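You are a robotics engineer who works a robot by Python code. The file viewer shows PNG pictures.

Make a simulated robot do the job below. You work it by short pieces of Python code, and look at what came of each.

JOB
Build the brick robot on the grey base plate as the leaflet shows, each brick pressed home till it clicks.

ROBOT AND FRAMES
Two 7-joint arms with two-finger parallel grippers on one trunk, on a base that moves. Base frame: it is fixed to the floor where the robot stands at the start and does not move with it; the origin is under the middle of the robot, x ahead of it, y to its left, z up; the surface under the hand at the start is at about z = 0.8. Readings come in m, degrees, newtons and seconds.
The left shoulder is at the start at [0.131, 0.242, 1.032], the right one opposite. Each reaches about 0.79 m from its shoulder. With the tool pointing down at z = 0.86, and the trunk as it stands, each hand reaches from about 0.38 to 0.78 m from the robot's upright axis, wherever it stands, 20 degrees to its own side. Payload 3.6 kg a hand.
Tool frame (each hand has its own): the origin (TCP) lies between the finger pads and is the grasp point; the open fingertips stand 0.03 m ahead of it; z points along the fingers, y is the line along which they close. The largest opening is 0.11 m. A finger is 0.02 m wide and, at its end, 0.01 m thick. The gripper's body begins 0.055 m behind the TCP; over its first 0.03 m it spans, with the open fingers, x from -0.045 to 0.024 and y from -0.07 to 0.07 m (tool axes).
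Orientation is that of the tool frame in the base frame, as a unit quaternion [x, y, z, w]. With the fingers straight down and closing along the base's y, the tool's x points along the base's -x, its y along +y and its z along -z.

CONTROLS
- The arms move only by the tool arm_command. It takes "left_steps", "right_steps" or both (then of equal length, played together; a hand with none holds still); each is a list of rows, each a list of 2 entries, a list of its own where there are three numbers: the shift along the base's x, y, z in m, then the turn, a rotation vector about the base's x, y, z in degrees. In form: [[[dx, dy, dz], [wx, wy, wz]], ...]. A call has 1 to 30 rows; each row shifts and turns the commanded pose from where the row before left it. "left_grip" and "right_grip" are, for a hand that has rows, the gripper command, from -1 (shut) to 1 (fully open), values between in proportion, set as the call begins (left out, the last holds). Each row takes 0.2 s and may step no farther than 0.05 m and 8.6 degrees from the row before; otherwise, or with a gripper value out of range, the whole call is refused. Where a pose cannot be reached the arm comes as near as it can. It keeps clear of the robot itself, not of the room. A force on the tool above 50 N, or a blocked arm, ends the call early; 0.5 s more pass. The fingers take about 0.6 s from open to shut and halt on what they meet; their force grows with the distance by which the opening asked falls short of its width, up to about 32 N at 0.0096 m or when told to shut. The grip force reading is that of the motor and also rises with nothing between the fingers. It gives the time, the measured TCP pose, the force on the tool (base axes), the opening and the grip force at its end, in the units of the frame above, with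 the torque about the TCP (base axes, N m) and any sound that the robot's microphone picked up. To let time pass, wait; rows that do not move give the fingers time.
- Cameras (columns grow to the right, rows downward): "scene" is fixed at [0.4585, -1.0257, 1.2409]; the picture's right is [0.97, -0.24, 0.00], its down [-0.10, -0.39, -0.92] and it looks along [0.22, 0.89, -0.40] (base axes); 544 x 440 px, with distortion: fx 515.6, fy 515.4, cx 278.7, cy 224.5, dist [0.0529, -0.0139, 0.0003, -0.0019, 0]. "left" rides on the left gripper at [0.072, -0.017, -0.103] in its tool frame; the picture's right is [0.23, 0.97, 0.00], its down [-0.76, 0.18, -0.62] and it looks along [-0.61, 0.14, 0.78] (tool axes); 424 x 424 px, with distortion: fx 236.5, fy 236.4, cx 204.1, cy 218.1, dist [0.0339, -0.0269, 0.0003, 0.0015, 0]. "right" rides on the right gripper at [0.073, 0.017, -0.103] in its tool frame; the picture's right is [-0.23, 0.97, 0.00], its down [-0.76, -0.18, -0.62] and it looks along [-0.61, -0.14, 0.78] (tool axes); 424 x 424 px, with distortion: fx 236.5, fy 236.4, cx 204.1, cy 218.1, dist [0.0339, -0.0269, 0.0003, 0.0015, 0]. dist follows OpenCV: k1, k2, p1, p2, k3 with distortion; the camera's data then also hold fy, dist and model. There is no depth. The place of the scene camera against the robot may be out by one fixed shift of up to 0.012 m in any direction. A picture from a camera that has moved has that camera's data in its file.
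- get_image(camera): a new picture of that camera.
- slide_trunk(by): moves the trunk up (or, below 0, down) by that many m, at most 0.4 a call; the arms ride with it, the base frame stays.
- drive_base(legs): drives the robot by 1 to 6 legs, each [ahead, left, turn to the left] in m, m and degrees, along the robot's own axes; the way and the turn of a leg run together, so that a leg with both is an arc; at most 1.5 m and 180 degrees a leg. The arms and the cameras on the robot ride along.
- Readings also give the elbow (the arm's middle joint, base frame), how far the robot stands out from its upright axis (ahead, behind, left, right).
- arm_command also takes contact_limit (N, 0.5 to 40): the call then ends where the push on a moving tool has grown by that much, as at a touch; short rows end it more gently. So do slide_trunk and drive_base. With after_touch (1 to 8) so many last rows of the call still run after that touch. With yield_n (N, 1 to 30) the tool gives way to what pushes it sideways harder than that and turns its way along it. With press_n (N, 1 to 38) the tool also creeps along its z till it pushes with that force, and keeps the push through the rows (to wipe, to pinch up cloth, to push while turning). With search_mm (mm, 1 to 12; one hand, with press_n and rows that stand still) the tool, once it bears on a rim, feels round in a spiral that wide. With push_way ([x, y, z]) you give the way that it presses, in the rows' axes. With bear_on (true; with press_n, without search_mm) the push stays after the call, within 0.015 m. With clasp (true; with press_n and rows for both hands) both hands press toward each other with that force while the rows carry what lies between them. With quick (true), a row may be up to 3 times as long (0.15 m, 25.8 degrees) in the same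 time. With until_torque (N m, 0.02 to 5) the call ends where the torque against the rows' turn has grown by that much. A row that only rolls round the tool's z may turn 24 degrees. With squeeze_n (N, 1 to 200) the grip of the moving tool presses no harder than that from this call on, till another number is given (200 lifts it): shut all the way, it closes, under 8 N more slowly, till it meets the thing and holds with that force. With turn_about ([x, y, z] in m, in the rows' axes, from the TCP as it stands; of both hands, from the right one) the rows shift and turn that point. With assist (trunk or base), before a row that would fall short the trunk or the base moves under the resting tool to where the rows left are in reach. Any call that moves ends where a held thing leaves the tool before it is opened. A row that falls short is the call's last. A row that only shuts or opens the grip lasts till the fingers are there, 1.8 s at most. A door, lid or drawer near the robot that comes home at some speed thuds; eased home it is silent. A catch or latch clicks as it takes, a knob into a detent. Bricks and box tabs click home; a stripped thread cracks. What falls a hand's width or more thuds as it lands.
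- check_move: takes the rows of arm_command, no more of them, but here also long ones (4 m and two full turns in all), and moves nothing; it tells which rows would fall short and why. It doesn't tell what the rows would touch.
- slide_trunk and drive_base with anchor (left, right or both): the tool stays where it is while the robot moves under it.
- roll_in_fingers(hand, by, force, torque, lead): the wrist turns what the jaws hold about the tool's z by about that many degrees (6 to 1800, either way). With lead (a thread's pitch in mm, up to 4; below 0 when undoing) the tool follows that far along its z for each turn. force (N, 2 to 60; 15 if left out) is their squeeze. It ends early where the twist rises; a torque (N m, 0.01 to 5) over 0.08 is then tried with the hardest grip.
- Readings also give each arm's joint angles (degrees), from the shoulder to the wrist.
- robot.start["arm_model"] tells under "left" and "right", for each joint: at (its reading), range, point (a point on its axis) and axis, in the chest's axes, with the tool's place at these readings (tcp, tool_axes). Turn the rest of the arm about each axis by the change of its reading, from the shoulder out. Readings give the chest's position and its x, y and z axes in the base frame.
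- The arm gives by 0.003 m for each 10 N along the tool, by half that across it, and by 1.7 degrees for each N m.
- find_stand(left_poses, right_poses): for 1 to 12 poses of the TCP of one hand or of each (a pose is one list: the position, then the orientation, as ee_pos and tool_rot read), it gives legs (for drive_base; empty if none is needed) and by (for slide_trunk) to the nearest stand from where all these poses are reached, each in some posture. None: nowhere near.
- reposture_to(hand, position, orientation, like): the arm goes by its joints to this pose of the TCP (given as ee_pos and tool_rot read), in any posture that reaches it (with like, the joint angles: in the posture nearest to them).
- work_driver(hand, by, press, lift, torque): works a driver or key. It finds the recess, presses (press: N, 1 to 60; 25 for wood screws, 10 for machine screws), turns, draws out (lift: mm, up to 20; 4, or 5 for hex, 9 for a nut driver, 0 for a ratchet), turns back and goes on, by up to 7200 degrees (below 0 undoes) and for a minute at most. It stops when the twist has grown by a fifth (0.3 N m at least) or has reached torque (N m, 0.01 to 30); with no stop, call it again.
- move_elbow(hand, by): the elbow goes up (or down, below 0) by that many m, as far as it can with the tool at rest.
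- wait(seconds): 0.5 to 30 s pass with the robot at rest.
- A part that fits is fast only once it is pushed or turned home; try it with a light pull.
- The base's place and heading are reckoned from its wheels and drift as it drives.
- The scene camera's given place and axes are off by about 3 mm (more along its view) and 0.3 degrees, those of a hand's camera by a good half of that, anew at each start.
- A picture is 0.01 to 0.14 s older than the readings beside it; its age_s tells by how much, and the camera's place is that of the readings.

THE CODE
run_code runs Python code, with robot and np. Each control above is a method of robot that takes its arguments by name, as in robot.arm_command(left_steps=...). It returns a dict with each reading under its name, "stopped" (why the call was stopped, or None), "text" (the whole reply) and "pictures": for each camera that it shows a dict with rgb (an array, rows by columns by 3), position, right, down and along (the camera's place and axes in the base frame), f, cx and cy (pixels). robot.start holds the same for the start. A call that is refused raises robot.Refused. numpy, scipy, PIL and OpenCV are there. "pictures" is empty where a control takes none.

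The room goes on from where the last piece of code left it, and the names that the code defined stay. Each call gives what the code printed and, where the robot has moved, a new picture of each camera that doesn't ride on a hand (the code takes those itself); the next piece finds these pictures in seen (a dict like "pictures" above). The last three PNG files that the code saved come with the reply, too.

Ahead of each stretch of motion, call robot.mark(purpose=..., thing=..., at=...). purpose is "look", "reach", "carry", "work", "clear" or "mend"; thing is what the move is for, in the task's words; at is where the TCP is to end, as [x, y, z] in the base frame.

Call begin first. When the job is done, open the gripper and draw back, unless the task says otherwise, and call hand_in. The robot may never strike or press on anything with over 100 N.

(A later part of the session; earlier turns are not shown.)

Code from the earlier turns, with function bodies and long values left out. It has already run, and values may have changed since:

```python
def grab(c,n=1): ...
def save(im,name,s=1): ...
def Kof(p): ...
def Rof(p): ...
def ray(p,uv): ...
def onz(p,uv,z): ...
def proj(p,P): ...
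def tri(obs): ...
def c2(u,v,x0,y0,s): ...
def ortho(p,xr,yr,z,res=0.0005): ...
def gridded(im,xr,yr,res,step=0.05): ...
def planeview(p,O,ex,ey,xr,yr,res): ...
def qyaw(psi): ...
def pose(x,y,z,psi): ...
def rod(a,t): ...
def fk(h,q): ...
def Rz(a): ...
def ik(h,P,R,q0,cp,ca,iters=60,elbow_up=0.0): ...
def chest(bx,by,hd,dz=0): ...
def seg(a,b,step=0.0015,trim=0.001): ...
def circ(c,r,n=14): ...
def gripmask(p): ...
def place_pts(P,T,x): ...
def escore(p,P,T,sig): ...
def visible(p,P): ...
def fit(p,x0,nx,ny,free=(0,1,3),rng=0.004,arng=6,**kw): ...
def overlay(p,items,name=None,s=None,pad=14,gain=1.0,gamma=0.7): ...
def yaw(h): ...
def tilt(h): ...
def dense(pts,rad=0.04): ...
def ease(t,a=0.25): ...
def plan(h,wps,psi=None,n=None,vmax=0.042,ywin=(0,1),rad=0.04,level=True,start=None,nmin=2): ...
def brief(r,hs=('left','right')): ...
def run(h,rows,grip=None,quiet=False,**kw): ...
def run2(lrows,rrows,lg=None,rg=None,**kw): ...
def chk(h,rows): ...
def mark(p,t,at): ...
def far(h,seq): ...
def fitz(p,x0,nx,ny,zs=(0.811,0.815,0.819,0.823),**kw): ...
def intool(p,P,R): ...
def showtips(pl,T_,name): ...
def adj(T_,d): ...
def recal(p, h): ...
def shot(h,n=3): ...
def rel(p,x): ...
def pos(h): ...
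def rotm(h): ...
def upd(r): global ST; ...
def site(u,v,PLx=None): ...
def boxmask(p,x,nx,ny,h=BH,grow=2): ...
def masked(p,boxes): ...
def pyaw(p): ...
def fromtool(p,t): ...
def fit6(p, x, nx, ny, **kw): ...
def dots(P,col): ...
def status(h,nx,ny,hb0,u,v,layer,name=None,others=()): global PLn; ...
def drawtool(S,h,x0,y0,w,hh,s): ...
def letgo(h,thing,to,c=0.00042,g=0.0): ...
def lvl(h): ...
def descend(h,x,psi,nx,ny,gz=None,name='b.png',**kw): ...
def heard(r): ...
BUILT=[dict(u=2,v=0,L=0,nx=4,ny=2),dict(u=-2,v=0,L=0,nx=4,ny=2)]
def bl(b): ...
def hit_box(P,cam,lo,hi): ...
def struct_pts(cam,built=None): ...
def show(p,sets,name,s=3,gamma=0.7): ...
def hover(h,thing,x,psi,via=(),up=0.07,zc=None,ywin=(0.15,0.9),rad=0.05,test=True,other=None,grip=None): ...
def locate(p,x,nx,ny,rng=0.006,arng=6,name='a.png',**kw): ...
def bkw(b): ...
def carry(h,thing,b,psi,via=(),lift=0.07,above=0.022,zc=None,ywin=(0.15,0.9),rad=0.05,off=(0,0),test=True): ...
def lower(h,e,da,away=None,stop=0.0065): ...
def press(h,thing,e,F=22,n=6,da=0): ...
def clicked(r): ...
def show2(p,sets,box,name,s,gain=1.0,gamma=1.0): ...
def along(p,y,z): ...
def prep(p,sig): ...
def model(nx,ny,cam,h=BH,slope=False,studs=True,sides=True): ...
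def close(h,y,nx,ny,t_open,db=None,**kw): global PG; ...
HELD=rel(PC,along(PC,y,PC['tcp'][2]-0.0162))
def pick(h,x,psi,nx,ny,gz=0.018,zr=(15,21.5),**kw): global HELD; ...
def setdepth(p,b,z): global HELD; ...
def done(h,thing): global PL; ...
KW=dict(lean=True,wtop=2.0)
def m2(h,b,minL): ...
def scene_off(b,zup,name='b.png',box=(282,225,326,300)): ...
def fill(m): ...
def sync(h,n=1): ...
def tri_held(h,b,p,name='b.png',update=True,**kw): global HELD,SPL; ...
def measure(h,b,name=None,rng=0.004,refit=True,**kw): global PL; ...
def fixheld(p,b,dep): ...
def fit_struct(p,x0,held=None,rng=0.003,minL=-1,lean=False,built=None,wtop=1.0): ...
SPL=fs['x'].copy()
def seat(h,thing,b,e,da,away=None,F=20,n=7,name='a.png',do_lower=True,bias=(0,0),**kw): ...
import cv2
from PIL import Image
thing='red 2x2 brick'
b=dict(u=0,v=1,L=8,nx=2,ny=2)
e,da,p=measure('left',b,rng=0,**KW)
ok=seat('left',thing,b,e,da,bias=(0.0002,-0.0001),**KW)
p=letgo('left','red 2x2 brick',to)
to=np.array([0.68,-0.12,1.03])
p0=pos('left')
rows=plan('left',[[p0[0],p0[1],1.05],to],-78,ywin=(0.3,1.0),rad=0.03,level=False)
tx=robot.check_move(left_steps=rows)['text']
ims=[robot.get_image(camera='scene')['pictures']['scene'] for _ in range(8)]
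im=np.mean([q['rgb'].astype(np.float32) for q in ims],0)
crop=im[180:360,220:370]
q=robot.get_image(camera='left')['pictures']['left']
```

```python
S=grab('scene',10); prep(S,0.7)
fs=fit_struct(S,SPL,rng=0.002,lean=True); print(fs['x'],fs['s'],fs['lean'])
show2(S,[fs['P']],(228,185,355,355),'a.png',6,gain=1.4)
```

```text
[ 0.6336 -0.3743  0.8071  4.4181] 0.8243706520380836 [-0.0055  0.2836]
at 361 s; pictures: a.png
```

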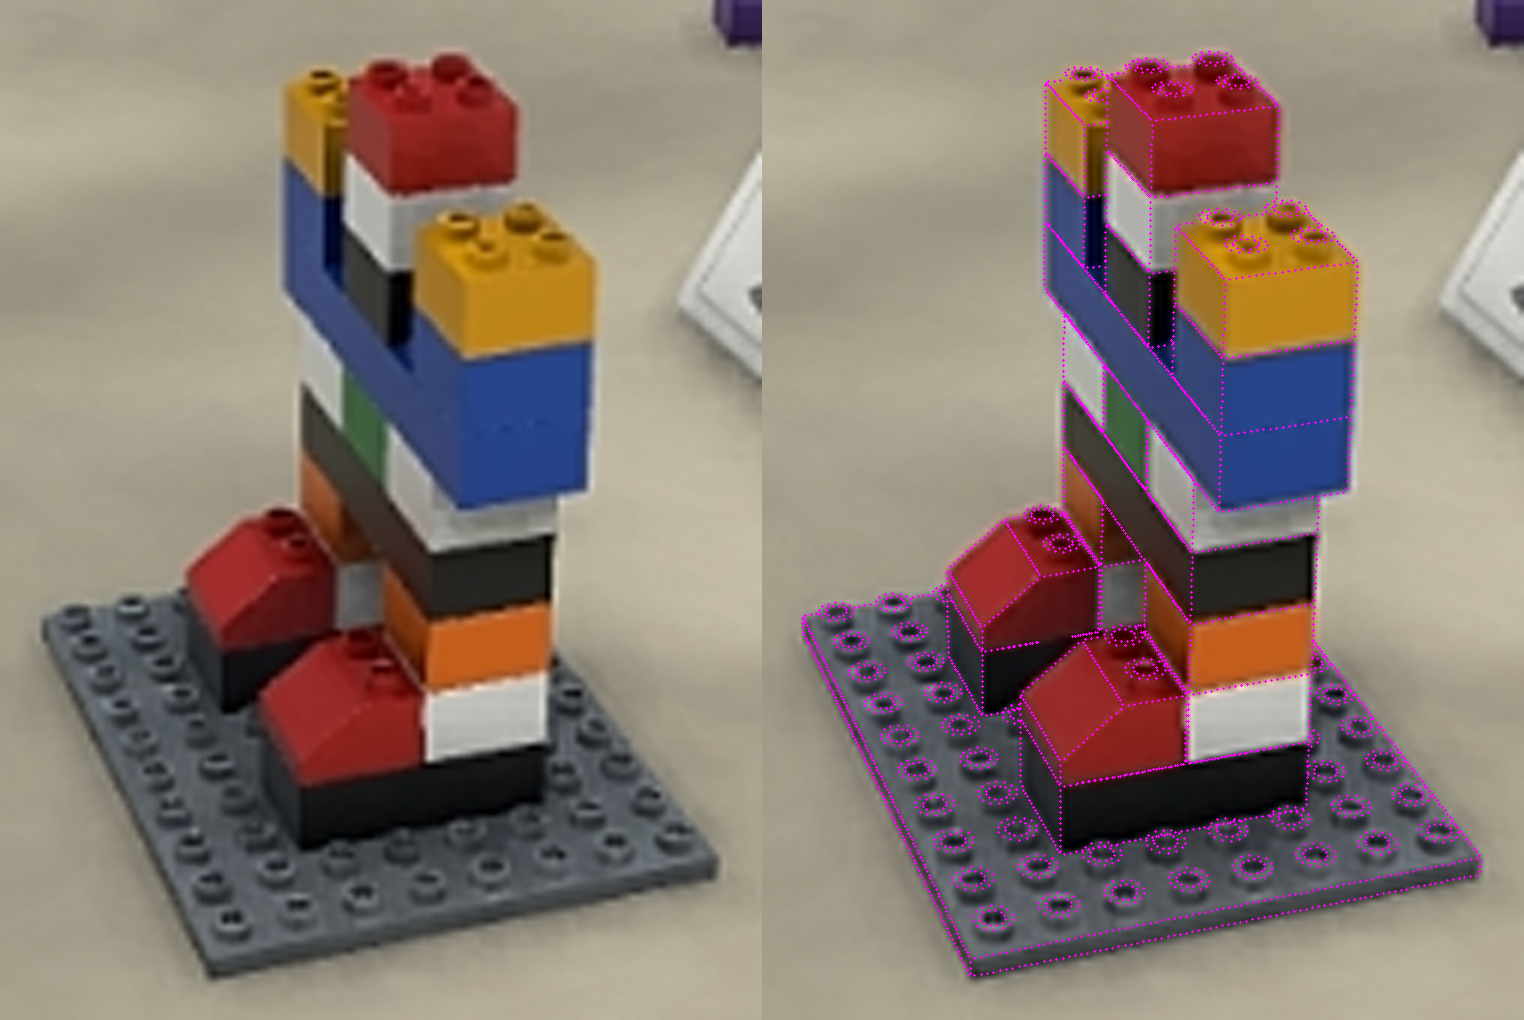

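Request:
hand_in()

```text
Handed in.
```

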